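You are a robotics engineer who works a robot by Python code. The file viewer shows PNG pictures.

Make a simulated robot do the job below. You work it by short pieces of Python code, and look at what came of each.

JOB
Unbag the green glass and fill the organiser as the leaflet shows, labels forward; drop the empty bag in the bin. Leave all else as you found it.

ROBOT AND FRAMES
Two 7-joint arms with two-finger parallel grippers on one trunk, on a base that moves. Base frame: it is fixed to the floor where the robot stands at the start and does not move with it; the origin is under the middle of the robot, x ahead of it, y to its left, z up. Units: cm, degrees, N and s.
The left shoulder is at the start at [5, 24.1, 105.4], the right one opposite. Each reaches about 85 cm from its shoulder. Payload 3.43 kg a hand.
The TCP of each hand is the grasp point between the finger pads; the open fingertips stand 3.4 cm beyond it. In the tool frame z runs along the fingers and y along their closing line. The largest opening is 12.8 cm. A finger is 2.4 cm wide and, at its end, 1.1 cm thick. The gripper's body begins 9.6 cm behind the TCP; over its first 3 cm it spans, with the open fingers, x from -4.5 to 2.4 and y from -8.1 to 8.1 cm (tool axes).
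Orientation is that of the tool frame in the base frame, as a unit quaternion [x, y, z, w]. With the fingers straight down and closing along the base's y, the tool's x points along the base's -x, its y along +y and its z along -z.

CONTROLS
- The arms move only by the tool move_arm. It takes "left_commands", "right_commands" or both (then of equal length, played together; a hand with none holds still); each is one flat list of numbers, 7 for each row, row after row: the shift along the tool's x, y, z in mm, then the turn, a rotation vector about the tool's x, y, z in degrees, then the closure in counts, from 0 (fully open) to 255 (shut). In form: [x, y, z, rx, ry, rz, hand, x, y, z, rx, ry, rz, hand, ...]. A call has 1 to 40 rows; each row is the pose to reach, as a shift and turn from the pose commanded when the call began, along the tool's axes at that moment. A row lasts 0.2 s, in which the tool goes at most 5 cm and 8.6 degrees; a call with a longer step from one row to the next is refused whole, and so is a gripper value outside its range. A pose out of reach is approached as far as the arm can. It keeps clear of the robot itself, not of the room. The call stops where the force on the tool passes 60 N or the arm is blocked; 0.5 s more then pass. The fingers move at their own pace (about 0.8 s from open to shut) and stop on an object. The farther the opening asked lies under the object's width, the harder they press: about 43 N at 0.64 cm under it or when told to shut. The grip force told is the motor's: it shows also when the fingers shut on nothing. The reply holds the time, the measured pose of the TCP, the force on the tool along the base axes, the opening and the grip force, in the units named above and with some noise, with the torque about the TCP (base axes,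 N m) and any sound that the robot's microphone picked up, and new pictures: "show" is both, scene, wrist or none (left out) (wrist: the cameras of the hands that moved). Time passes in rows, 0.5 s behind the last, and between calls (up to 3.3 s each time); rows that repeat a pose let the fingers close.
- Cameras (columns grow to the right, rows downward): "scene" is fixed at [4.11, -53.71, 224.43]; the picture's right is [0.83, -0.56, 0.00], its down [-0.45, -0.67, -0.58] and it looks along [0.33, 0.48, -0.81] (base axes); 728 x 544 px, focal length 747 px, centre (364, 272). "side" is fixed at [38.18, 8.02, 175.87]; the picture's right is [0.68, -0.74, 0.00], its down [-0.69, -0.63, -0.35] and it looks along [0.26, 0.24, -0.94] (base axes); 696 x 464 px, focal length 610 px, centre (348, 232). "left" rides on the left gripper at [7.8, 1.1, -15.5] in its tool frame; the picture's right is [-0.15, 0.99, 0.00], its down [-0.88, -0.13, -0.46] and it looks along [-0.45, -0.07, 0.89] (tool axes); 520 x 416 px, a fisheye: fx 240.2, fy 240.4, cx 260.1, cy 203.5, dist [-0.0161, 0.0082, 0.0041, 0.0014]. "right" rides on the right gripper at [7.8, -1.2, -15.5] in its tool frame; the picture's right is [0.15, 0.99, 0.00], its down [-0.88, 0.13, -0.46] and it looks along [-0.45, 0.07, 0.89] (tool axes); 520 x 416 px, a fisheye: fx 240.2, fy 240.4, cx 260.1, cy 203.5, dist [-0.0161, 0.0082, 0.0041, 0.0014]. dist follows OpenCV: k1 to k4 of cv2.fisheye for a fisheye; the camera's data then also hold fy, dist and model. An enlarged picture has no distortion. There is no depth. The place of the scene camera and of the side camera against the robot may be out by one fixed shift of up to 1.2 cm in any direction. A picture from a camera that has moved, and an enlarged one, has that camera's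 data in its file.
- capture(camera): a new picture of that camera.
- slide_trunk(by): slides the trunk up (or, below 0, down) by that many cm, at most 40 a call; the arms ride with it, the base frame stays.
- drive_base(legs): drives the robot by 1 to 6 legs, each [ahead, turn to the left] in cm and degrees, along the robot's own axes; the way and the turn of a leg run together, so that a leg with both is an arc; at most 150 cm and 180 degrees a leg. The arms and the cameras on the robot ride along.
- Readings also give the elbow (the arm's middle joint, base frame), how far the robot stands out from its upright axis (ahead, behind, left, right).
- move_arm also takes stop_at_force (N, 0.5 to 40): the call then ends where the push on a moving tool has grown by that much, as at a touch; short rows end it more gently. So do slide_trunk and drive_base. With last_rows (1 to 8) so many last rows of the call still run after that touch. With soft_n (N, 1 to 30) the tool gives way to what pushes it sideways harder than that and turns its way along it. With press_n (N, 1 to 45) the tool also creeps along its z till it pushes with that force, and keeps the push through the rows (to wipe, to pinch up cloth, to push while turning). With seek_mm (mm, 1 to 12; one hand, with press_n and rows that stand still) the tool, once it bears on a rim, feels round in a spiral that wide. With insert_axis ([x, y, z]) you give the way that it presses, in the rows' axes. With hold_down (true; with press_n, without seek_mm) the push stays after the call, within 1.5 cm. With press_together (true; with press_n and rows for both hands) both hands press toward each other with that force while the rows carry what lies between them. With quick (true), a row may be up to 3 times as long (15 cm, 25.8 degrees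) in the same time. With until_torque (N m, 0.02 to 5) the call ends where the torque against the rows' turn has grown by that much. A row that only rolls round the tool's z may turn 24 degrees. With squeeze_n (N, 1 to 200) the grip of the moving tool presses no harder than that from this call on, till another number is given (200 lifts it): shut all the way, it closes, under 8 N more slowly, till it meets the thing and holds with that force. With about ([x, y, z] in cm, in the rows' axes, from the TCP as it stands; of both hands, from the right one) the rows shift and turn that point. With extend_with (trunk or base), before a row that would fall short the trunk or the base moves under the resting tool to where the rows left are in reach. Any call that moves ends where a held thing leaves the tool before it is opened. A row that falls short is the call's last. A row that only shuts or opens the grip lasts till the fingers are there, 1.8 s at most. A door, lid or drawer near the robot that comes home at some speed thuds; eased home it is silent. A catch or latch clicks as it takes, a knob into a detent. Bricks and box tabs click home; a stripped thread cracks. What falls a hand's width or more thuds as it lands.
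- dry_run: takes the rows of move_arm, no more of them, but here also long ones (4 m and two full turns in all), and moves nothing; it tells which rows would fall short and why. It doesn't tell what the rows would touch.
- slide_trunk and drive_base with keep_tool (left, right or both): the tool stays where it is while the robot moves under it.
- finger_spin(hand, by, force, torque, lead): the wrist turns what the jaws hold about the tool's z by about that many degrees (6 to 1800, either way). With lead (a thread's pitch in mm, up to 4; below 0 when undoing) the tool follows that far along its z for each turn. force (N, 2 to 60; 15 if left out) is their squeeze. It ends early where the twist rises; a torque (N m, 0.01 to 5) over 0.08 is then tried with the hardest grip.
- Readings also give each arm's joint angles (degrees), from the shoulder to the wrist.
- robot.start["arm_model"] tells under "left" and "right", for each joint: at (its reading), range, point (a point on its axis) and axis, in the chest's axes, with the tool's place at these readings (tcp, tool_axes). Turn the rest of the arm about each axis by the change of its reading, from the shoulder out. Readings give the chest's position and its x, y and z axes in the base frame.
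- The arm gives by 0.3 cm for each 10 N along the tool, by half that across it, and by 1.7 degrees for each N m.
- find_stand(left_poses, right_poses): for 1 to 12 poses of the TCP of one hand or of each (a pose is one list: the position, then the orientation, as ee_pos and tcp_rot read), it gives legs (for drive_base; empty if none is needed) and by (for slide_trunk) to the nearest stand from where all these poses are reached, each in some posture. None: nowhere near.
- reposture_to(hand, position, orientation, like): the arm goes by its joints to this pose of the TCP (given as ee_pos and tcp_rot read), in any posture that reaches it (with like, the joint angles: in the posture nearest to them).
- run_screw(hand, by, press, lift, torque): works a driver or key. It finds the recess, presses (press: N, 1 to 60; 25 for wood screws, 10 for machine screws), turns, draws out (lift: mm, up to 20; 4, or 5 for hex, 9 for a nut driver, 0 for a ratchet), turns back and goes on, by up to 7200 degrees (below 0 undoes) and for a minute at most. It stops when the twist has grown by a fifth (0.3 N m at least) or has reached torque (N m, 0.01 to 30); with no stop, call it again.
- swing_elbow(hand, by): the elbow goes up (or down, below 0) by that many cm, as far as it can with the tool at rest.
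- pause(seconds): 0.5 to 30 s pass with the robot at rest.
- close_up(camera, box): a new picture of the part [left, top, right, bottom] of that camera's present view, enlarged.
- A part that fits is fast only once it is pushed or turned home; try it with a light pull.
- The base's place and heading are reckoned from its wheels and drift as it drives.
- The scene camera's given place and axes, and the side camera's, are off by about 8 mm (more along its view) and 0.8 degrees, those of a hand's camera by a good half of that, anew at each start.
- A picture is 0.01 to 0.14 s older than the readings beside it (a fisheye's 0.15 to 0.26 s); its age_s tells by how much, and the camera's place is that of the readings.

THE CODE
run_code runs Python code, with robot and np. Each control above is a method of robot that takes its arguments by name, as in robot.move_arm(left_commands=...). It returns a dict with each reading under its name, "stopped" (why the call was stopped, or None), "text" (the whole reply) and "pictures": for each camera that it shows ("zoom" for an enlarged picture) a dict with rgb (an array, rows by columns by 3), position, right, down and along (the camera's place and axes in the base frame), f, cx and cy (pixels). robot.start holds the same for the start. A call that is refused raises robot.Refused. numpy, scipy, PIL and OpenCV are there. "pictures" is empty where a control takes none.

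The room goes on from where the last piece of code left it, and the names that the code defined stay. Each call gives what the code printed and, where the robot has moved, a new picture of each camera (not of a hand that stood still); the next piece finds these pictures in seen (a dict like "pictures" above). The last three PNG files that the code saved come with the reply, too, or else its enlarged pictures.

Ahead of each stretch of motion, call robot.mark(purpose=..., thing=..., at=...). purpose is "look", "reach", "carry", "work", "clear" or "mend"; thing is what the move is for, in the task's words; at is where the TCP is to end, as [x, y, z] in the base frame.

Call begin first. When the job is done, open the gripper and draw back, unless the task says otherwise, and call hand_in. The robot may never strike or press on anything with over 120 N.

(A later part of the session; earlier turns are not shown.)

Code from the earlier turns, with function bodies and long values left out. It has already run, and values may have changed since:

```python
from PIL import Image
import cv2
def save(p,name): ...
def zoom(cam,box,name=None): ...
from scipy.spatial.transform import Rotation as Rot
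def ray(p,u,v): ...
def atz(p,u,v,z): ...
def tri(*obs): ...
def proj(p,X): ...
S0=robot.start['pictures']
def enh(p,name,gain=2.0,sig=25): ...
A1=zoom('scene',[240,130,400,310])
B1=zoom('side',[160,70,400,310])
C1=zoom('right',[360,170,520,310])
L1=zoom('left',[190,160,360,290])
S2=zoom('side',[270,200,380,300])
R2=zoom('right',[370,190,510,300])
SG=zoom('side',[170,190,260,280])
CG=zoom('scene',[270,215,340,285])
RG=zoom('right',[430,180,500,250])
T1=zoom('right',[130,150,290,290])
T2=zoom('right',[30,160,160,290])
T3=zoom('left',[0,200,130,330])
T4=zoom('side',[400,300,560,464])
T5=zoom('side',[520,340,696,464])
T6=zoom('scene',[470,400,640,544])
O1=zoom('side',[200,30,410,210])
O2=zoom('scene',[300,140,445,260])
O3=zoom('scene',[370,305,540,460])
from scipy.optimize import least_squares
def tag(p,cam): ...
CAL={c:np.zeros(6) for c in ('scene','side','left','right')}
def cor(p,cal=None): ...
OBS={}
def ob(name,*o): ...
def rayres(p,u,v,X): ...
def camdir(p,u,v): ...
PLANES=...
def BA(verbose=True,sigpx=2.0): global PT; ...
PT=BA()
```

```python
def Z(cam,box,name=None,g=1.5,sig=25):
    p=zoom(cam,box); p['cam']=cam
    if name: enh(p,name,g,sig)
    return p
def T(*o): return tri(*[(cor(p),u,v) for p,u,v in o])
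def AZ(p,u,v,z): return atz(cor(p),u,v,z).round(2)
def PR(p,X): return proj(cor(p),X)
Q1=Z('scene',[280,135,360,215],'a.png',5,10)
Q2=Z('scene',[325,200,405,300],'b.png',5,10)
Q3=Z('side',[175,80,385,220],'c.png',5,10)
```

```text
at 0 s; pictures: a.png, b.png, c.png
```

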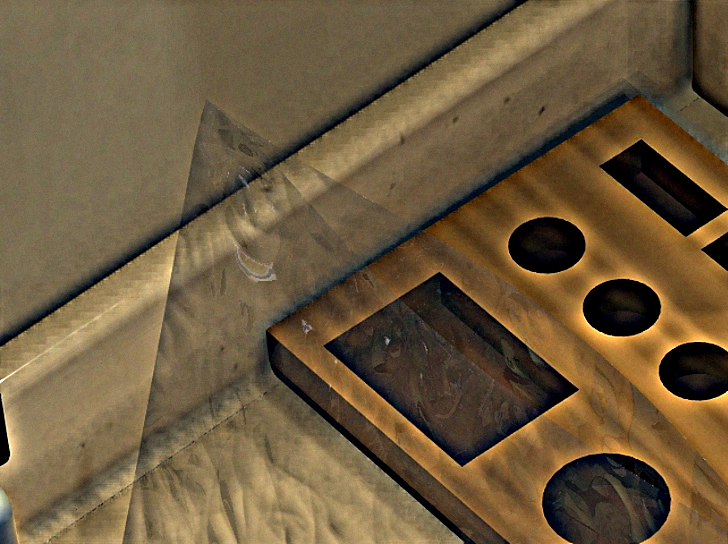

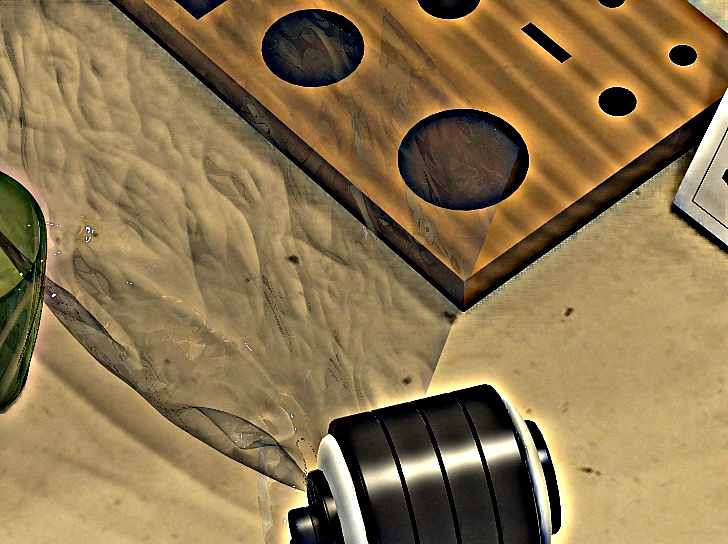

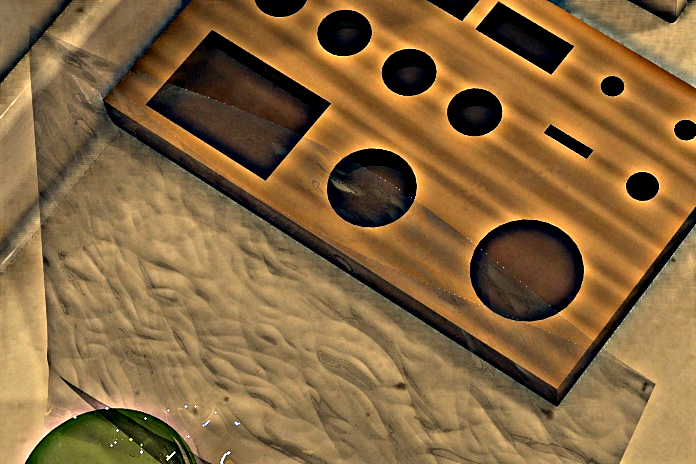

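```python
print('c1',T((Q1,205,99),(Q3,30,25)),T((Q1,205,99),(Q3,30,25),(C1,512,243)))
print('c2',T((Q2,521,150),(Q3,655,383)))
print('foldL',T((SG,232,15),(CG,205,125)))
print('foldR',T((L1,72,320),(S2,362,340)),T((Q2,308,490),(S2,362,340)))
print('cornerR',T((L1,78,264),(S2,288,398)))
print('bin rim',T((S0['side'],217,383),(S0['left'],258,91),(S0['right'],363,97),(S0['scene'],261,413)))
for uv in [(164,388),(272,380),(217,329),(217,438)]: print(AZ(S0['side'],*uv,28))
print('counter edge',[AZ(S0['side'],u,v,78.2) for u,v in [(205,315),(350,410)]],[AZ(S0['left'],u,v,78.2) for u,v in [(200,168),(365,115)]])
print('org bottom',T((O1,446,444),(O2,413,531)))
z=Z('scene',[60,330,420,544],'a.png',1.5)
z=Z('right',[100,0,420,170],'b.png',1.5)
z=Z('left',[30,0,380,200],'c.png',1.5)
```

```text
c1 (array([ 58.5 ,  56.25, 103.76]), [0.0, 0.0]) (array([ 58.65,  56.55, 103.37]), [0.05, 0.04, 0.02])
c2 (array([ 65.03,  27.13, 101.19]), [0.0, 0.0])
foldL (array([52.37, 55.64, 79.43]), [0.18, 0.18])
foldR (array([57.48, 28.7 , 80.35]), [0.09, 0.09]) (array([56.14, 28.06, 83.99]), [0.56, 0.56])
cornerR (array([54.49, 29.55, 78.18]), [0.03, 0.03])
bin rim (array([30.68, 41.49, 24.51]), [0.12, 0.22, 0.42, 0.48])
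[21.54 49.05 28.  ]
[40.03 31.76 28.  ]
[39.53 50.17 28.  ]
[22.34 31.77 28.  ]
counter edge [array([39.22, 38.86, 78.2 ]), array([44.23, 11.62, 78.2 ])] [array([41.7 , 30.17, 78.2 ]), array([36.07, 59.66, 78.2 ])]
org bottom (array([69.04, 36.07, 77.97]), [0.01, 0.01])
at 0 s; pictures: a.png, b.png, c.png
```

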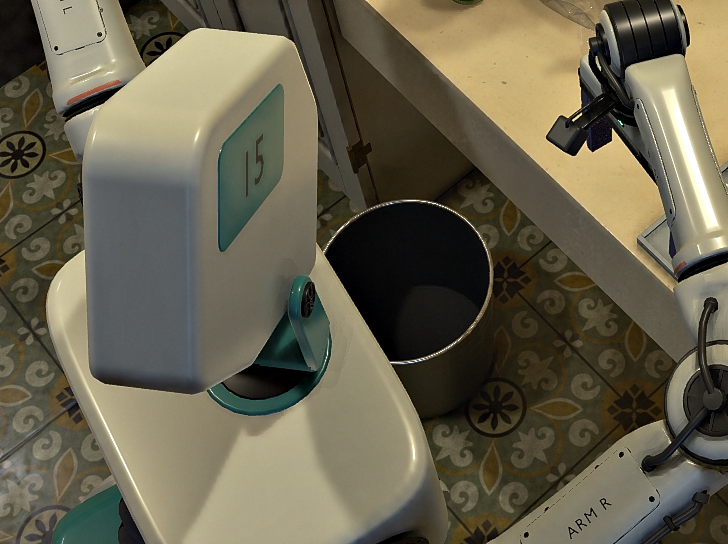

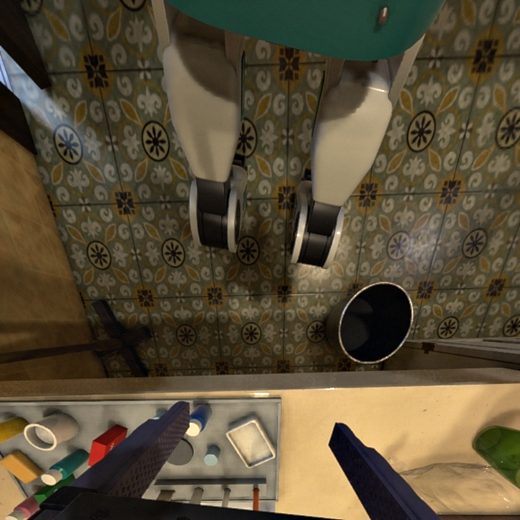

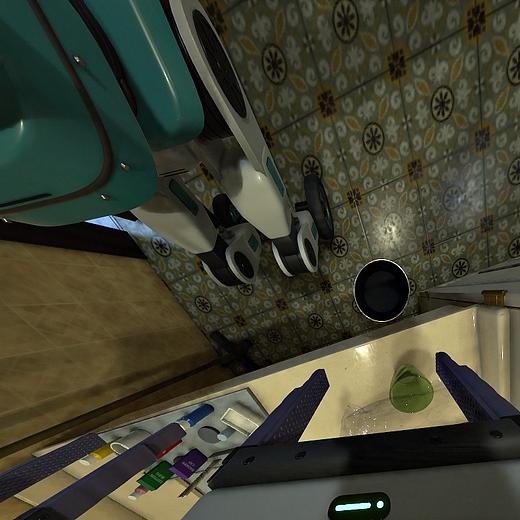

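```python
def ZA(cam,box,name=None,n=6,g=4,sig=30):
    ps=[zoom(cam,box) for i in range(n)]
    p=dict(ps[-1]); p['cam']=cam
    im=np.mean([q['rgb'].astype(np.float32) for q in ps],0); p['rgb']=im
    if name:
        bl=cv2.GaussianBlur(im,(0,0),sig)
        Image.fromarray(np.clip((im-bl)*g+bl*1.0+15,0,255).astype(np.uint8)).save(name)
    return p
a=ZA('side',[130,150,350,330],'a.png',g=6,sig=40)
b=ZA('left',[190,110,400,280],'b.png',g=5,sig=40)
c=ZA('right',[400,150,520,290],'c.png',g=5,sig=40)
```

```text
at 0 s; pictures: a.png, b.png, c.png
```

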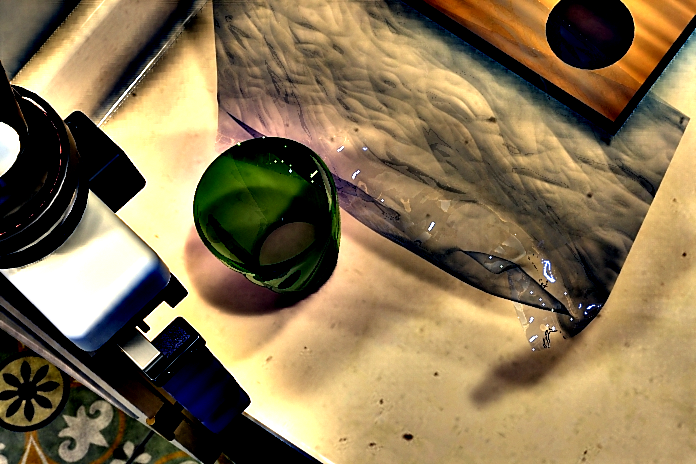

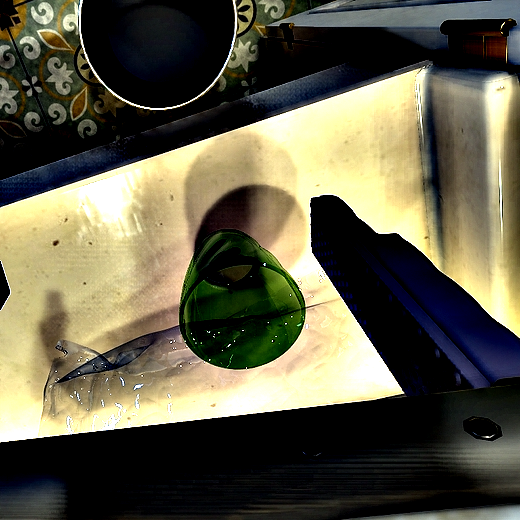

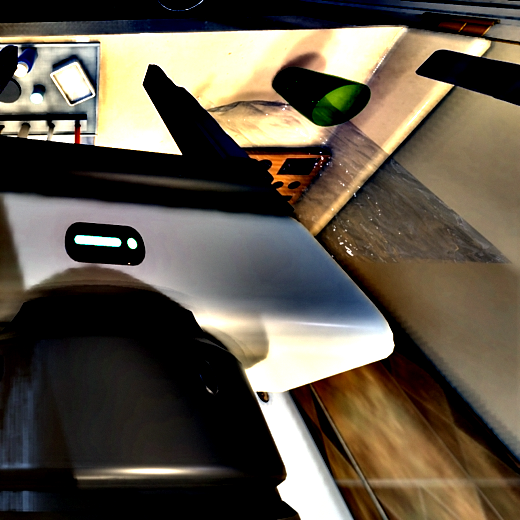

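```python
K1=Z('right',[130,0,400,110],'a.png',1.5)
K2=Z('left',[20,0,260,130],'b.png',1.5)
K3=Z('scene',[0,250,360,544],'c.png',1.5)
```

```text
at 0 s; pictures: a.png, b.png, c.png
```

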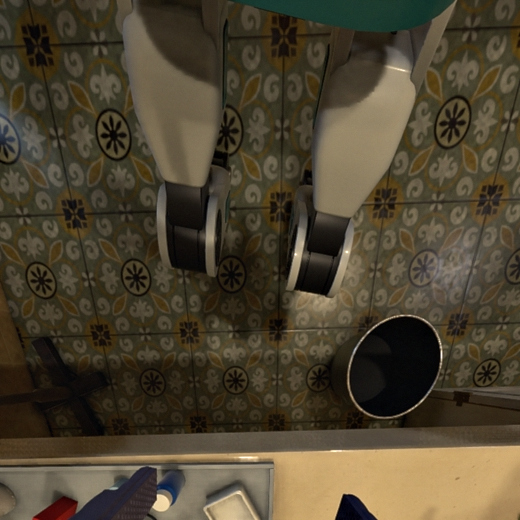

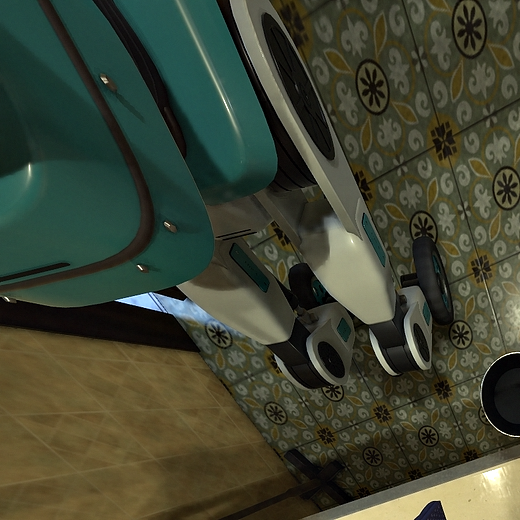

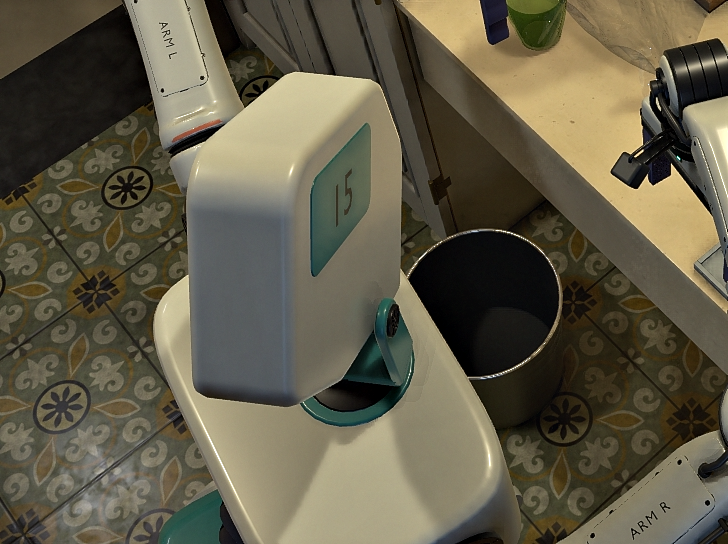

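```python
print('Lknee',T((K1,315,280),(K2,400,362)),'Rknee',T((K1,190,258),(K2,303,376)))
print('Lthigh end',T((K1,335,215),(K2,380,322)))
print('wheel',AZ(K2,433,280,9),AZ(K2,445,322,9),AZ(K2,424,238,9),AZ(K2,305,280,9))
for z in (85,95,105): print('chest front',z,AZ(K2,215,240,z),AZ(K2,150,290,z),AZ(K1,330,33,z))
TH=np.radians(8.15); U=np.array([np.cos(TH),np.sin(TH),0]); V=np.array([-np.sin(TH),np.cos(TH),0]); ZZ=np.array([0,0,1.])
def uv(X): X=np.array(X,float); return np.array([X@U,X@V,X[2]]).round(2)
def xy(u,v,z): return u*U+v*V+z*ZZ
for n in PT: print(n,uv(PT[n]))
print('purple top',T((T5,391,306),(T6,267,50)),T((T5,439,332),(T6,297,72)),T((T5,392,450),(T6,239,135)),T((T5,344,423),(T6,210,112)))
for nm,pts in dict(purple=[(267,50),(297,72),(239,135),(210,112)],red=[(108,200),(197,177),(211,211),(121,235)],green=[(482,203),(514,229),(461,295),(429,269)]).items():
    print(nm,[uv(AZ(T6,*p,84.0)) for p in pts])
print('lid',uv(AZ(T6,337,189,80.6)),'soap',uv(AZ(T6,505,435,80.3)),'coaster',uv(AZ(O3,415,414,79)),'cap2',uv(AZ(O3,353,476,82.2)),'blue',uv(AZ(T1,230,164,86.5)),'dish',uv(AZ(T1,403,209,80)))
print('stand',AZ(K1,70,388,3))
```

```text
Lknee (array([18.17, 12.63, 41.84]), [0.33, 0.33]) Rknee (array([ 18.41, -12.  ,  44.55]), [0.92, 0.92])
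Lthigh end (array([10.7 , 13.04, 47.24]), [0.0, 0.0])
wheel [-7.98 18.94  9.  ] [ 3.34 19.7   9.  ] [-17.9   19.19   9.  ] [-14.32 -23.21   9.  ]
chest front 85 [13.24 16.09 85.  ] [15.48  7.09 85.  ] [16.75  3.94 85.  ]
chest front 95 [18.58 24.27 95.  ] [20.12 18.06 95.  ] [23.2   3.12 95.  ]
chest front 105 [ 23.91  32.46 105.  ] [ 24.76  29.04 105.  ] [ 29.65   2.3  105.  ]
o_b1 [84.32 52.04 80.27]
o_b2 [84.33 47.66 80.27]
o_b3 [84.32 43.24 80.27]
o_b4 [84.31 38.85 80.27]
o_t1 [89.95 33.66 80.27]
o_t2 [89.93 28.85 80.27]
o_tube [85.73 28.89 80.27]
o_jar [77.41 40.67 80.27]
o_glass [78.08 31.06 80.27]
o_dFL [74.59 53.75 80.27]
o_dBL [80.33 53.65 80.27]
o_dBR [80.27 45.57 80.27]
o_dFR [74.55 45.6  80.27]
o_FL [73.4  55.69 80.27]
o_FR [73.35 25.79 80.27]
o_p1FL [88.69 53.84 80.27]
o_p1BL [90.81 53.8  80.27]
o_p3BR [90.87 36.81 80.27]
o_p3FR [88.74 36.81 80.27]
tr_BL [6.889e+01 7.000e-02 7.903e+01]
tr_FL [46.88 -0.19 79.02]
cap1 [ 56.75 -12.18  82.22]
rack_FL [62.86 -2.48 80.64]
rack_FR [ 63.43 -24.01  80.64]
h_or [64.47 -4.46 80.64]
h_wh [64.58 -9.98 80.64]
yel [ 51.4  -44.97  86.53]
teal [ 57.63 -36.72  86.52]
pink [ 66.39 -46.74  86.52]
jar [ 51.53 -37.43  84.1 ]
grim [54.51 38.11 87.83]
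foldR [60.93 20.23 80.33]
purple top (array([ 67.97, -17.34,  85.46]), [0.08, 0.08]) (array([ 68.41, -19.2 ,  85.52]), [0.06, 0.06]) (array([ 63.62, -20.22,  85.48]), [0.15, 0.15]) (array([ 63.21, -18.38,  85.43]), [0.15, 0.15])
purple [array([ 65.46, -26.5 ,  84.  ]), array([ 65.69, -28.41,  84.  ]), array([ 60.63, -28.73,  84.  ]), array([ 60.47, -26.83,  84.  ])]
red [array([ 52.8 , -26.57,  84.  ]), array([ 57.2 , -28.82,  84.  ]), array([ 56.35, -30.56,  84.  ]), array([ 51.89, -28.32,  84.  ])]
green [array([ 67.21, -39.68,  84.  ]), array([ 67.32, -41.67,  84.  ]), array([ 62.48, -42.07,  84.  ]), array([ 62.34, -40.1 ,  84.  ])]
lid [ 63.76 -33.67  80.6 ] soap [ 60.07 -47.91  80.3 ] coaster [ 56.91 -18.66  79.  ] cap2 [ 50.12 -19.69  82.2 ] blue [ 48.95 -13.07  86.5 ] dish [54.7  -5.35 80.  ]
stand [ 51.06 -59.83   3.  ]
at 0 s; pictures: none, as the robot has not moved
```

```python
import time
def toolR(az,tilt=0.,roll=0.):
    # az: counter-frame azimuth (deg) of the tool's -x (camera on the opposite side); tilt: fingers lean toward az (about closing axis); roll: lean about tool x
    R0=np.array([[-1,0,0],[0,1,0],[0,0,-1.]]).T
    return Rot.from_euler('z',az+np.degrees(TH),degrees=True).as_matrix()@Rot.from_euler('y',-tilt,degrees=True).as_matrix()@R0@Rot.from_euler('x',roll,degrees=True).as_matrix()
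def pose7(p,R): return [float(x) for x in p]+[float(x) for x in Rot.from_matrix(R).as_quat()]
print(toolR(0,30).round(2))
ps=[pose7(xy(89.8,51.2,87),toolR(90,20)),pose7(xy(84.3,52,88),toolR(0)),pose7(xy(66.4,-46.7,88),toolR(0)),pose7(xy(51.4,-45,88),toolR(0)),pose7(xy(60,-48,82),toolR(0)),pose7(xy(90,29,90),toolR(0,20))]
r=robot.find_stand(left_poses=ps); print(r['text'])
ps2=[pose7(xy(89.8,51.2,87),toolR(90,30)),pose7(xy(84.3,52,88),toolR(40,30)),pose7(xy(66.4,-46.7,88),toolR(-60,30)),pose7(xy(51.4,-45,88),toolR(-60,30))]
r=robot.find_stand(left_poses=ps2); print(r['text'])
r=robot.find_stand(left_poses=ps[:2]); print(r['text'])
r=robot.find_stand(right_poses=ps2); print(r['text'])
```

```text
[[-0.86 -0.14  0.49]
 [-0.12  0.99  0.07]
 [-0.5   0.   -0.87]]
legs: None
by: None
legs: None
by: None
legs: None
by: None
legs: None
by: None
at 0 s; pictures: scene, side
```

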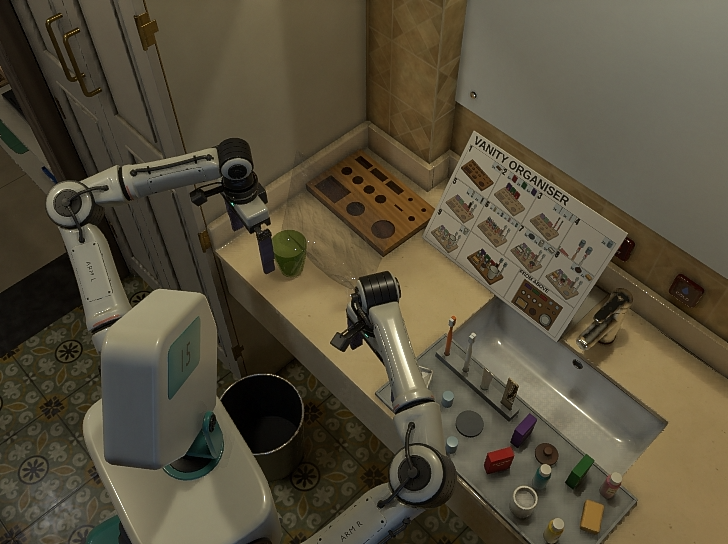

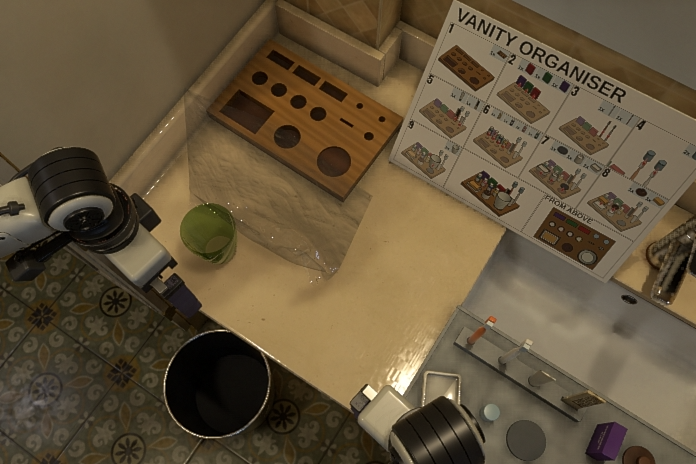

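```python
for nm,p in [('jar0',pose7(xy(77.4,40.7,85),toolR(0))),('b1_0',pose7(xy(84.3,52,88),toolR(0))),('b1_30',pose7(xy(84.3,52,88),toolR(20,30))),('b1_45',pose7(xy(84.3,52,88),toolR(20,45))),('t2_0',pose7(xy(90,29,90),toolR(0,0))),('t2_45',pose7(xy(90,29,90),toolR(0,45))),('t2_80',pose7(xy(90,29,88),toolR(0,80))),('p1',pose7(xy(89.8,51.2,87),toolR(0,0))),('pink',pose7(xy(66.4,-46.7,88),toolR(0))),('cap1',pose7(xy(56.7,-12,83),toolR(0)))]:
    r=robot.find_stand(left_poses=[p]); print(nm,r['legs'],r['by'])
AM=robot.start['arm_model']
def fk(q,side='left',full=False):
    m=AM[side]; P=np.array(m['point'],float); A=np.array(m['axis'],float); A/=np.linalg.norm(A,axis=1)[:,None]
    R=np.eye(3); t=np.zeros(3); pts=[];axs=[]
    for i in range(7):
        pts.append(R@P[i]+t); axs.append(R@A[i])
        a=np.radians(q[i]-m['at'][i]); k=A[i]; K=np.array([[0,-k[2],k[1]],[k[2],0,-k[0]],[-k[1],k[0],0]])
        Ri=np.eye(3)+np.sin(a)*K+(1-np.cos(a))*K@K
        t=t+R@(P[i]-Ri@P[i]); R=R@Ri
    tcp=R@np.array(m['tcp'])+t; Rt=R@np.array(m['tool_axes']).T
    return (tcp,Rt,np.array(pts),np.array(axs)) if full else (tcp,Rt)
print(fk([0,0,0,2,0,0,0],full=True)[2].round(1), fk([0,0,0,2,0,0,0]))
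print(fk([0,0,0,90,0,0,0],full=True)[2].round(1))
print(fk([90,0,0,2,0,0,0],full=True)[2].round(1))
```

```text
jar0 [[22.5, 0.0], [0.0, -15.0]] 0.0
b1_0 [[0.0, -90.0], [-75.0, 0.0]] 0.0
b1_30 [[22.5, 0.0], [0.0, -15.0]] 0.0
b1_45 [[22.5, 0.0]] 0.0
t2_0 [[22.5, 0.0], [0.0, -15.0]] 10.0
t2_45 [[22.5, 0.0]] 0.0
t2_80 [[15.0, 0.0]] 0.0
p1 None None
pink [[0.0, -45.0], [31.82, 0.0], [0.0, 15.0]] 0.0
cap1 [[0.0, -63.4], [16.77, 0.0], [0.0, 63.4]] 0.0
[[  5.   17.7   0. ]
 [  5.   24.1   0. ]
 [  5.   24.1  -9.3]
 [  7.   24.1 -31. ]
 [  5.3  24.1 -40.7]
 [  6.1  24.1 -61.1]
 [  6.2  24.1 -66.6]] (array([  6.87202623,  24.10552516, -84.64268017]), array([[-9.99389466e-01, -2.37241887e-04,  3.49383683e-02],
       [-2.36575120e-04,  9.99999977e-01,  2.31982568e-05],
       [-3.49383730e-02,  1.49385320e-05, -9.99389489e-01]]))
[[  5.   17.7   0. ]
 [  5.   24.1   0. ]
 [  5.   24.1  -9.3]
 [  7.   24.1 -31. ]
 [ 16.6  24.1 -33. ]
 [ 37.   24.1 -33. ]
 [ 42.5  24.1 -33. ]]
[[ 5.  17.7  0. ]
 [ 5.  24.1  0. ]
 [14.3 24.1  0. ]
 [36.  24.1  2. ]
 [45.7 24.1  0.3]
 [66.1 24.1  1.1]
 [71.6 24.1  1.2]]
at 0 s; pictures: scene, side
```

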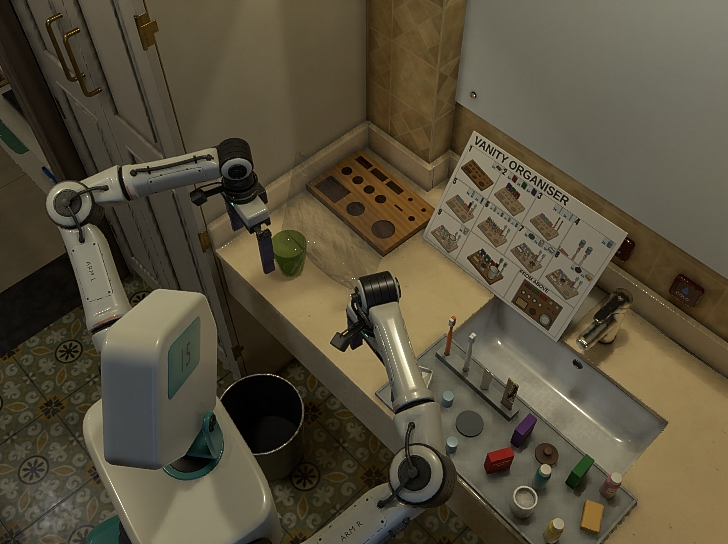

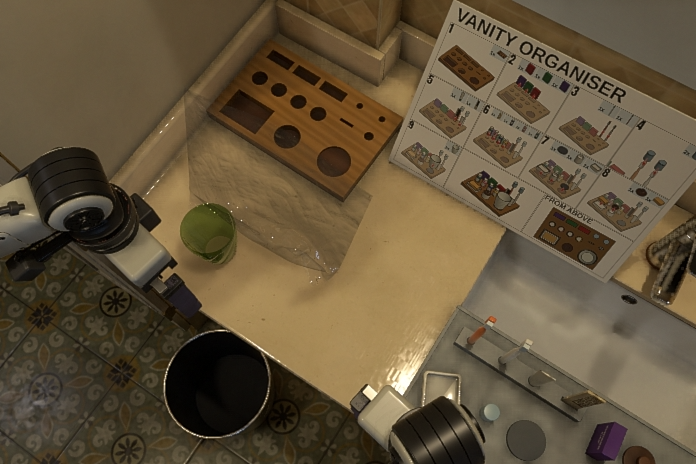

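```python
W1=Z('side',[230,0,470,130],'a.png',1.5)
W2=Z('scene',[340,90,520,240],'b.png',1.5)
W3=Z('scene',[400,110,660,380],'c.png',1.5)
```

```text
at 0 s; pictures: a.png, b.png, c.png
```

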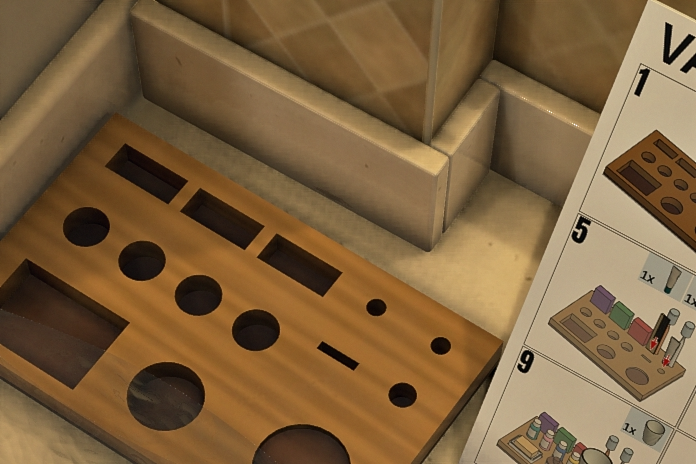

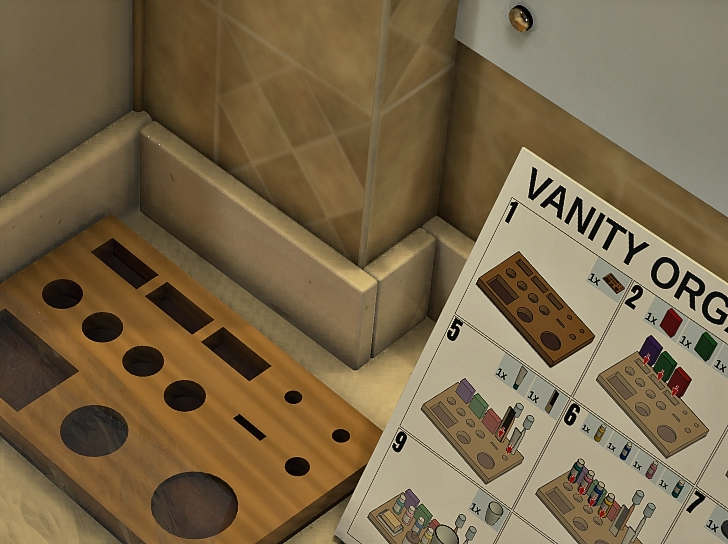

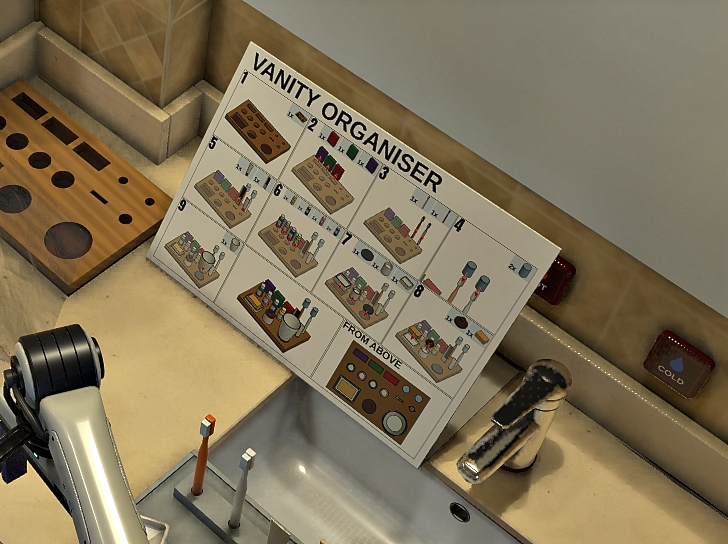

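```python
def TU(*o):
    x,r=T(*o); return uv(x),r
print('pillar splash corner bottom',TU((W1,430,251),(W2,357,370)))
print('pillar corner at splash top',TU((W1,428,143),(W2,363,266)))
print('left corner bottom',TU((W1,143,96),(W2,140,211)))
print('left wall corner top',TU((W1,137,2),(W2,137,111)))
print('back wall corner',TU((W1,494,60),(W2,437,216)))
print('leaflet TL',TU((W1,648,-2),(W2,524,147)))
print('leaflet BL',TU((O1,564,338),(W3,146,257)))
s=S0['side']
print('leaflet BR',TU((s,602,281),(W3,418,467)))
print('leaflet TR approx',uv(AZ(W3,561,248,103)))
print('tap',TU((s,660,297),(W3,468,472)))
print('orange top',TU((T4,384,54),(O3,360,41)),'white top',TU((T4,487,117),(O3,430,101)))
print('tube top',TU((T4,518,198),(O3,466,218)),TU((T4,564,228),(O3,499,248)))
print('comb top',TU((T5,296,188),(O3,556,255)),TU((T5,360,231),(O3,590,283)))
print('red', TU((T6,108,200),(T2,378,187)))
print('org back', uv(AZ(O1,261,24,80.27)), uv(AZ(O1,601,227,80.27)))
```

```text
pillar splash corner bottom (array([96.86, 34.01, 77.67]), [0.02, 0.02])
pillar corner at splash top (array([98.16, 35.59, 86.22]), [0.05, 0.05])
left corner bottom (array([96.19, 56.77, 77.31]), [0.02, 0.02])
left wall corner top (array([91.7 , 52.06, 93.48]), [0.08, 0.08])
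back wall corner (array([105.84,  35.78,  85.93]), [0.0, 0.0])
leaflet TL (array([100.06,  24.76, 103.97]), [0.02, 0.02])
leaflet BL (array([84.28, 23.56, 78.83]), [0.02, 0.02])
leaflet BR (array([ 86.66, -17.79,  77.51]), [0.08, 0.08])
leaflet TR approx [102.44 -16.93 103.  ]
tap (array([ 84.44, -24.02,  87.13]), [0.14, 0.14])
orange top (array([64.65, -4.36, 95.51]), [0.01, 0.01]) white top (array([64.81, -9.81, 95.35]), [0.03, 0.03])
tube top (array([ 64.56, -14.2 ,  87.8 ]), [0.05, 0.05]) (array([ 64.58, -16.81,  87.73]), [0.05, 0.05])
comb top (array([ 64.85, -20.25,  91.39]), [0.07, 0.07]) (array([ 64.77, -22.76,  91.67]), [0.03, 0.03])
red (array([ 51.01, -27.27,  87.25]), [0.44, 0.44])
org back [92.42 55.52 80.27] [92.33 25.84 80.27]
at 0 s; pictures: none, as the robot has not moved
```

```python
G1=Z('side',[60,160,230,330],'a.png',1.5)
G2=Z('scene',[180,130,310,285],'b.png',1.5)
G3=Z('right',[440,130,520,260],'c.png',1.5)
st=robot.start
def tool_of(r,side='left'):
    return np.array(r[side+'_ee_pos'],float),Rot.from_quat(r[side+'_tcp_rot']).as_matrix()
pL,RL=tool_of(st)
def intool_x(p,u,v,x,pp=None,RR=None):
    pp=pL if pp is None else pp; RR=RL if RR is None else RR
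    o,d=ray(cor(p),u,v); o=RR.T@(o-pp); d=RR.T@d; return (o+d*(x-o[0])/d[0]).round(2)
for q in [(90,278),(426,240),(85,308),(431,283),(62,358),(462,332)]: print(q,intool_x(S0['left'],*q,2.4))
for q in [(183,185),(331,165),(157,275),(366,252),(103,275),(415,240)]: print(q,intool_x(S0['left'],*q,1.2))
```

```text
(90, 278) [ 2.4  -7.04 -9.88]
(426, 240) [ 2.4   6.89 -9.77]
(85, 308) [  2.4   -6.14 -11.61]
(431, 283) [  2.4    5.84 -11.79]
(62, 358) [  2.4   -5.87 -13.9 ]
(462, 332) [  2.4    5.83 -13.75]
(183, 185) [ 1.2  -6.55  3.17]
(331, 165) [1.2  6.36 2.9 ]
(157, 275) [ 1.2  -4.46 -8.35]
(366, 252) [ 1.2   4.92 -8.37]
(103, 275) [ 1.2  -8.   -8.32]
(415, 240) [ 1.2   7.55 -8.27]
at 0 s; pictures: a.png, b.png, c.png
```

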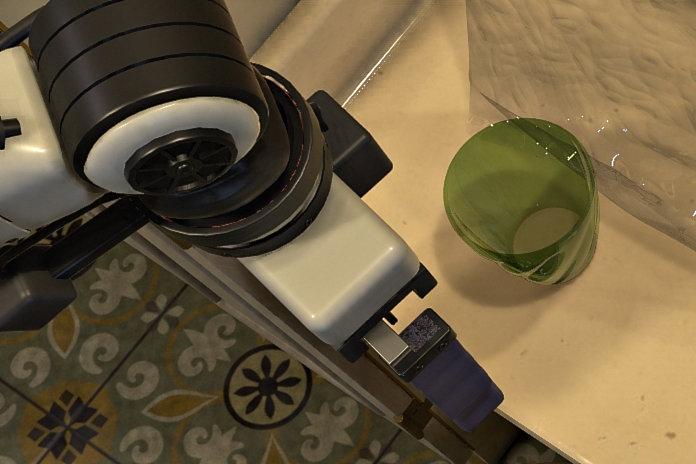

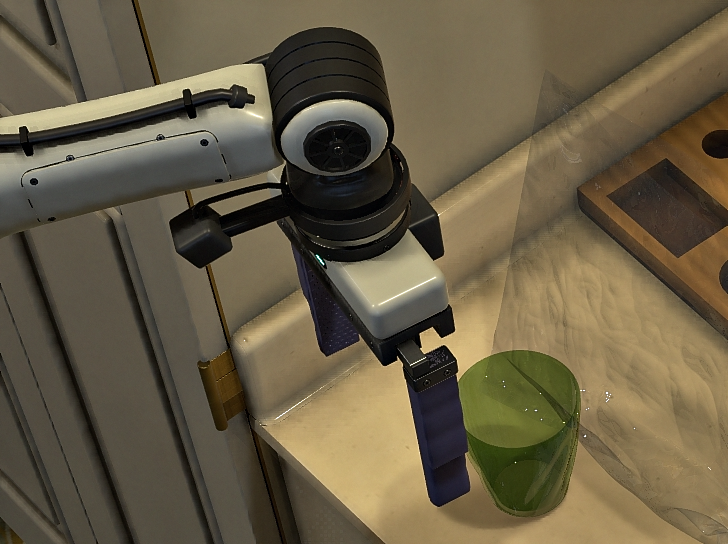

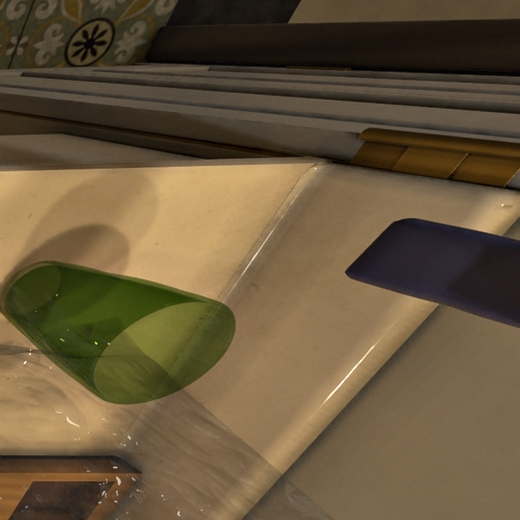

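```python
LIM={s:np.array(AM[s]['range'],float) for s in AM}
def ik(p,R,q0,side='left',it=60,margin=3,qn=None,kn=0.0):
    q=np.array(q0,float); lo=LIM[side][:,0]+margin; hi=LIM[side][:,1]-margin
    for i in range(it):
        t,Rt,pts,axs=fk(q,side,True)
        e=np.concatenate([p-t,Rot.from_matrix(R@Rt.T).as_rotvec()*25])
        if np.linalg.norm(e)<0.02 and (kn==0 or i>12): break
        J=np.vstack([np.cross(axs,t-pts).T,axs.T*25])
        act=np.ones(7)
        for _ in range(2):
            Ja=J*act; Jp=Ja.T@np.linalg.inv(Ja@Ja.T+1.0*np.eye(6))
            dq=Jp@e
            if kn: dq=dq+(np.eye(7)-Jp@Ja)@(act*kn*np.radians((qn if qn is not None else (lo+hi)/2)-q))
            bad=((q<=lo+1e-6)&(dq<0))|((q>=hi-1e-6)&(dq>0))
            if not bad.any(): break
            act[bad]=0
        dq=np.degrees(dq); m=np.abs(dq).max()
        if m>15: dq*=15/m
        q=np.clip(q+dq,lo,hi)
    t,Rt=fk(q,side); err=np.linalg.norm(np.concatenate([p-t,Rot.from_matrix(R@Rt.T).as_rotvec()*25]))
    return q,err
def chestT(u,v,h,z):
    return xy(u,v,z),Rot.from_euler('z',h+np.degrees(TH),degrees=True).as_matrix()
def wristdist(stand,P,R):
    c,Rc=chestT(*stand); sh=c+Rc@np.array([5,24.11,0]); return np.linalg.norm(P-23.6*R[:,2]-sh)
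POS={'purpleP':(62.5,-27.9,86.5,4,20),'greenP':(64.2,-41.2,86.5,4,20),'redP':(54,-28.8,86.5,-27,20),'purpleD':(89.8,51.25,86.5,90,20),'greenD':(89.8,45.3,86.5,90,20),
'pinkP':(66.4,-46.7,88,-60,0),'yelP':(51.4,-45,88,-60,0),'soapP':(60,-48,82,-60,0),'tealD':(84.3,52,88,30,0),'pinkD':(84.3,47.7,88,30,0),'soapD':(77.4,49.7,83,0,0),'t1D':(90,33.7,95,0,0),'cap2P':(50.1,-19.7,83,-40,0),'dishP':(54.7,-5.4,82,30,0),'blueP':(49,-13,88,-40,0),'glassP':(54.5,38.1,88,20,0)}
for stand in [(22,-3,-45,110),(22,-3,-53,110),(24,-4,-45,110),(22,0,-60,110),(25,-5,-40,110),(24,-2,-55,110)]:
    c,Rc=chestT(*stand); print(stand,'shoulder',uv(c+Rc@np.array([5,24.11,0])),{k:round(wristdist(stand,xy(*p[:3]),toolR(*p[3:])),1) for k,p in POS.items()})
o,d=ray(cor(K1),260,432); print('apron bottom',uv(o+d*(44.7-o@U)/(d@U)))
o,d=ray(cor(K1),260,451); print('apron top',uv(o+d*(44.7-o@U)/(d@U)))
```

```text
(22, -3, -45, 110) shoulder [ 42.58  10.51 110.  ] {'purpleP': np.float64(40.8), 'greenP': np.float64(54.0), 'redP': np.float64(35.9), 'purpleD': np.float64(57.4), 'greenD': np.float64(54.3), 'pinkP': np.float64(62.0), 'yelP': np.float64(56.2), 'soapP': np.float64(61.2), 'tealD': np.float64(58.9), 'pinkD': np.float64(55.9), 'soapD': np.float64(52.5), 't1D': np.float64(53.5), 'cap2P': np.float64(31.3), 'dishP': np.float64(20.5), 'blueP': np.float64(24.4), 'glassP': np.float64(30.1)}
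(22, -3, -53, 110) shoulder [ 44.26   7.52 110.  ] {'purpleP': np.float64(37.4), 'greenP': np.float64(50.7), 'redP': np.float64(32.8), 'purpleD': np.float64(57.9), 'greenD': np.float64(54.4), 'pinkP': np.float64(58.6), 'yelP': np.float64(53.0), 'soapP': np.float64(57.9), 'tealD': np.float64(59.9), 'pinkD': np.float64(56.7), 'soapD': np.float64(53.7), 't1D': np.float64(53.4), 'cap2P': np.float64(28.0), 'dishP': np.float64(17.2), 'blueP': np.float64(21.1), 'glassP': np.float64(32.3)}
(24, -4, -45, 110) shoulder [ 44.58   9.51 110.  ] {'purpleP': np.float64(39.3), 'greenP': np.float64(52.6), 'redP': np.float64(34.7), 'purpleD': np.float64(56.4), 'greenD': np.float64(53.1), 'pinkP': np.float64(60.3), 'yelP': np.float64(55.0), 'soapP': np.float64(59.7), 'tealD': np.float64(58.2), 'pinkD': np.float64(55.1), 'soapD': np.float64(52.0), 't1D': np.float64(52.2), 'cap2P': np.float64(29.9), 'dishP': np.float64(18.5), 'blueP': np.float64(23.0), 'glassP': np.float64(30.3)}
(22, 0, -60, 110) shoulder [ 45.38   7.72 110.  ] {'purpleP': np.float64(37.3), 'greenP': np.float64(50.7), 'redP': np.float64(32.9), 'purpleD': np.float64(56.8), 'greenD': np.float64(53.3), 'pinkP': np.float64(58.4), 'yelP': np.float64(53.1), 'soapP': np.float64(57.8), 'tealD': np.float64(59.0), 'pinkD': np.float64(55.8), 'soapD': np.float64(52.9), 't1D': np.float64(52.3), 'cap2P': np.float64(28.0), 'dishP': np.float64(16.7), 'blueP': np.float64(21.1), 'glassP': np.float64(31.8)}
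(25, -5, -40, 110) shoulder [ 44.33  10.26 110.  ] {'purpleP': np.float64(40.0), 'greenP': np.float64(53.4), 'redP': np.float64(35.5), 'purpleD': np.float64(56.2), 'greenD': np.float64(52.9), 'pinkP': np.float64(61.1), 'yelP': np.float64(55.7), 'soapP': np.float64(60.5), 'tealD': np.float64(57.8), 'pinkD': np.float64(54.8), 'soapD': np.float64(51.6), 't1D': np.float64(52.1), 'cap2P': np.float64(30.7), 'dishP': np.float64(19.3), 'blueP': np.float64(23.8), 'glassP': np.float64(29.7)}
(24, -2, -55, 110) shoulder [ 46.62   7.73 110.  ] {'purpleP': np.float64(37.1), 'greenP': np.float64(50.4), 'redP': np.float64(32.9), 'purpleD': np.float64(55.9), 'greenD': np.float64(52.3), 'pinkP': np.float64(57.9), 'yelP': np.float64(53.0), 'soapP': np.float64(57.5), 'tealD': np.float64(58.2), 'pinkD': np.float64(55.0), 'soapD': np.float64(52.2), 't1D': np.float64(51.3), 'cap2P': np.float64(27.9), 'dishP': np.float64(16.0), 'blueP': np.float64(20.9), 'glassP': np.float64(31.4)}
apron bottom [44.7  -1.71 69.76]
apron top [44.7  -2.17 81.44]
at 0 s; pictures: none, as the robot has not moved
```

```python
print(st['left_ee_pos'],st['left_tcp_rot'],st['right_tcp_rot'])
r0=S0['right']
print('right wall base',[AZ(r0,u,v,0) for u,v in [(112,10),(110,60),(113,100),(122,140)]])
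l0=S0['left']
print('left door base',[AZ(l0,u,v,0) for u,v in [(310,97),(370,80),(425,68),(405,20)]])
print('right wall (left cam)',[AZ(l0,u,v,0) for u,v in [(60,100),(75,130),(95,165)]])
ODO={0:np.zeros(6)}; SEG=0      # odometry->world: dx,dy,dz,rx,ry,rz(deg) about pivot PIV
PIV=np.array([65.,20.,85.])
def odoT(seg=None):
    o=ODO[SEG if seg is None else seg]; R=Rot.from_rotvec(np.radians(o[3:])).as_matrix(); return R,PIV+o[:3]-R@PIV
LAST=dict(st); LOG=[]
def wpose(r=None,side='left'):
    p,R=tool_of(LAST if r is None else r,side); Ro,to=odoT(); return Ro@p+to,Ro@R
def params(p,R,az0=0):
    R0=np.diag([-1.,1,-1])
    M=Rot.from_euler('z',-np.degrees(TH),degrees=True).as_matrix()@R@R0
    a,b,c=Rot.from_matrix(M).as_euler('ZYX',degrees=True)
    a=a+360*np.round((az0-a)/360)
    return np.array([p@U,p@V,p[2],a,-b,-c])
assert np.allclose(params(xy(1,2,3),toolR(30,20,10)),[1,2,3,30,20,10])
AZ0={'left':-8.,'right':-8.}; GR={'left':0,'right':0}
CMD={s:tool_of(st,s) for s in('left','right')}   # commanded pose estimate, odometry frame
def cnt(w): return float(np.clip(255*(1-w/12.8),0,255))
def cur(side='left',meas=False):
    p,R=tool_of(LAST,side) if meas else CMD[side]
    Ro,to=odoT(); return params(Ro@p+to,Ro@R,AZ0[side])
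def smooth_path(W,step=3.5,astep=7.0,blend=4.0,ease=True):
    W=np.array(W,float)
    d=np.diff(W,axis=0)
    L=np.maximum(np.maximum(np.linalg.norm(d[:,:3],axis=1)/step,np.linalg.norm(d[:,3:6],axis=1)/astep),1e-3)
    s=np.concatenate([[0],np.cumsum(L)])
    def at(x):
        i=int(np.clip(np.searchsorted(s,x)-1,0,len(L)-1)); p=W[i]+(W[i+1]-W[i])*(x-s[i])/L[i]
        for k in range(1,len(W)-1):
            b=min(blend/step,L[k-1]/2,L[k]/2)
            if abs(x-s[k])<b:
                t=(x-s[k]+b)/(2*b); A=W[k]-d[k-1]*b/L[k-1]; B=W[k]+d[k]*b/L[k]
                p=(1-t)**2*A+2*t*(1-t)*W[k]+t*t*B
        return p
    tot=s[-1]
    if ease:
        n=max(2,int(np.ceil(tot+2))); w=np.ones(n); 
        if n>=5: w[0]=w[-1]=0.3; w[1]=w[-2]=0.7
        elif n>2: w[0]=w[-1]=0.5
    else:
        n=max(1,int(np.ceil(tot))); w=np.ones(n)
    xs=np.cumsum(w)/w.sum()*tot
    return np.array([at(x) for x in xs])
def rows_of(path,side='left'):
    p0,R0=CMD[side]; Ro,to=odoT(); out=[]
    for w in path:
        p=Ro.T@(xy(*w[:3])-to); R=Ro.T@toolR(*w[3:6])
        out+=list(R0.T@(p-p0)*10)+list(np.degrees(Rot.from_matrix(R0.T@R).as_rotvec()))+[float(np.clip(round(w[6]),0,255))]
    return [round(float(x),3) for x in out],(p,R)
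def mkpath(wps,side='left',hold=0,**kw):
    c=list(cur(side))+[GR[side]]; W=[c]
    for w in wps:
        w=list(w); w=w+W[-1][len(w):]; w=[W[-1][i] if x is None else x for i,x in enumerate(w)]; W.append(w)
    P=smooth_path(W,**kw)
    if hold: P=np.vstack([P]+[P[-1:]]*hold)
    return P
def tagpics(r):
    for k,p in r.get('pictures',{}).items():
        if k!='zoom': p['cam']=k; p['seg']=SEG
def rep(r,side='left'):
    print('t',r['time_s'],'stop',r['stopped'],'pose',cur(side,True).round(2),'F',r[side+'_wrist_force'],'M',r[side+'_moment'],'w',r[side+'_gripper_width'],'gf',r[side+'_grip_force'])
    print('   q',r[side+'_joint angles'],'elbow',uv(r[side+'_elbow']),'chest',r.get('chest position'))
    ex=[l for l in r['text'].split('\n') if not any(l.startswith(k) for k in('time_s','left_','right_','trunk travel','robot x','stands out','chest '))]
    if ex: print('   ',ex)
def upd(r,resync=()):
    global LAST
    LAST=r; LOG.append(r); tagpics(r)
    for s in resync: CMD[s]=tool_of(r,s)
def run(P,side='left',dry=False,**kw):
    for i in range(0,len(P),40):
        rows,end=rows_of(P[i:i+40],side)
        if dry:
            r=robot.dry_run(**{side+'_commands':rows}); print(r['text']); return r
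        r=robot.move_arm(**{side+'_commands':rows},**kw)
        AZ0[side]=P[i:i+40][-1][3]; GR[side]=P[i:i+40][-1][6]
        upd(r); CMD[side]=end
        pm,Rm=tool_of(r,side)
        dev=np.linalg.norm(pm-end[0]); da=np.degrees(np.linalg.norm(Rot.from_matrix(Rm.T@end[1]).as_rotvec()))
        if r['stopped'] or dev>0.6 or da>2 or any(k in kw for k in('press_n','soft_n')):
            CMD[side]=(pm,Rm); print('resync; dev %.2f cm %.1f deg'%(dev,da))
        rep(r,side)
        if r['stopped']: break
    return r
def go(wps,side='left',dry=False,hold=0,step=3.5,astep=7.0,blend=4.0,ease=True,**kw):
    P=mkpath(wps,side,hold,step=step,astep=astep,blend=blend,ease=ease)
    if dry: print(len(P),'rows')
    return run(P,side,dry,**kw)
def mark(purpose,thing,uvz):
    Ro,to=odoT(); robot.mark(purpose=purpose,thing=thing,at=[round(float(x),1) for x in Ro.T@(xy(*uvz[:3])-to)])
print(cur('left'),cur('right'))
r=go([(24,-36,101,-50,0,0)],'right',dry=True)
r=go([(20,-38,98,-60,0,0)],'right',dry=True)
```

```text
[38.36, 41.1, 101.44] [0.0, 1.0, 0.0, 0.001] [0.0, 1.0, 0.0, 0.0]
right wall base [array([ -5.75, -82.27,   0.  ]), array([ 22.91, -79.48,   0.  ]), array([ 45.01, -75.98,   0.  ]), array([ 67.11, -69.96,   0.  ])]
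left door base [array([36.43, 65.77,  0.  ]), array([29.1 , 98.36,  0.  ]), array([ 20.89, 134.96,   0.  ]), array([ -5.59, 124.5 ,   0.  ])]
right wall (left cam) [array([  1.77, -76.15,   0.  ]), array([ 23.81, -69.44,   0.  ]), array([ 48.78, -61.58,   0.  ])]
[ 43.79912345  35.24679256 101.44        -8.15         0.11459152
  -0.        ] [ 43.78143816  -3.46164305 100.1         -8.15        -0.
  -0.        ]
13 rows
every row is in reach
14 rows
every row is in reach
at 0 s; pictures: scene, side
```

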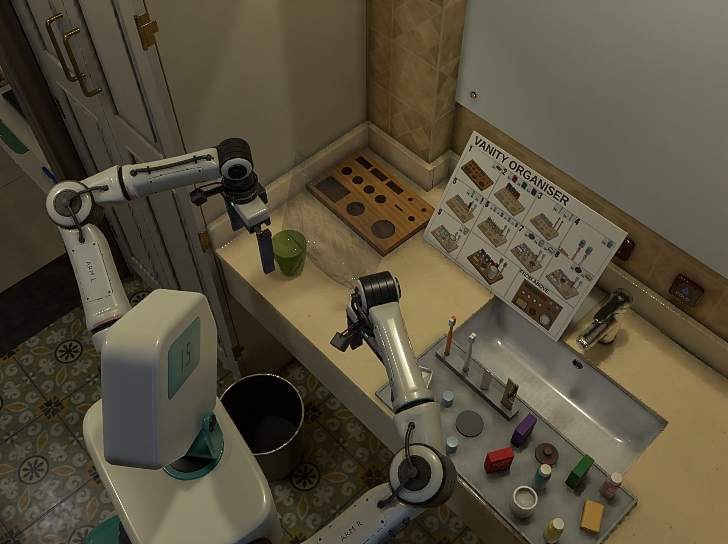

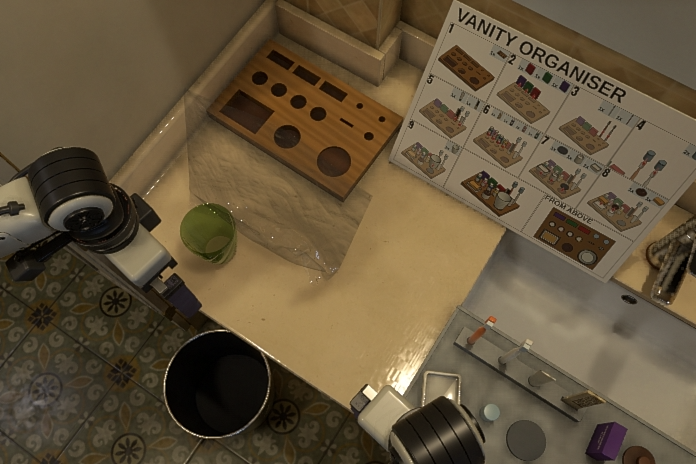

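```python
r=robot.pause(seconds=1.0); upd(r); rep(r); rep(r,'right')
a=Z('side',[160,70,400,310],'a.png',2); b=Z('scene',[240,130,400,310],'b.png',2)
```

```text
t 1.0 stop None pose [ 43.8   35.25 101.44  -8.15   0.11  -0.  ] F [-0.6, -0.6, -0.9] M [0.0, 0.01, -0.02] w 12.78 gf 0.0
   q [-10.5, 121.6, 23.6, 99.7, 122.5, -94.5, 20.6] elbow [ 17.12  48.08 121.71] chest [-0.04, -0.03, 105.37]
t 1.0 stop None pose [ 43.79  -3.47 100.1   -8.15  -0.    -0.  ] F [-0.9, 0.1, 1.3] M [0.05, 0.01, -0.01] w 12.83 gf 0.2
   q [115.0, 5.1, -89.8, 75.4, -66.3, 98.3, -107.8] elbow [ 29.17 -29.39 118.53] chest [-0.04, -0.03, 105.37]
at 1 s; pictures: scene, side, a.png, b.png
```

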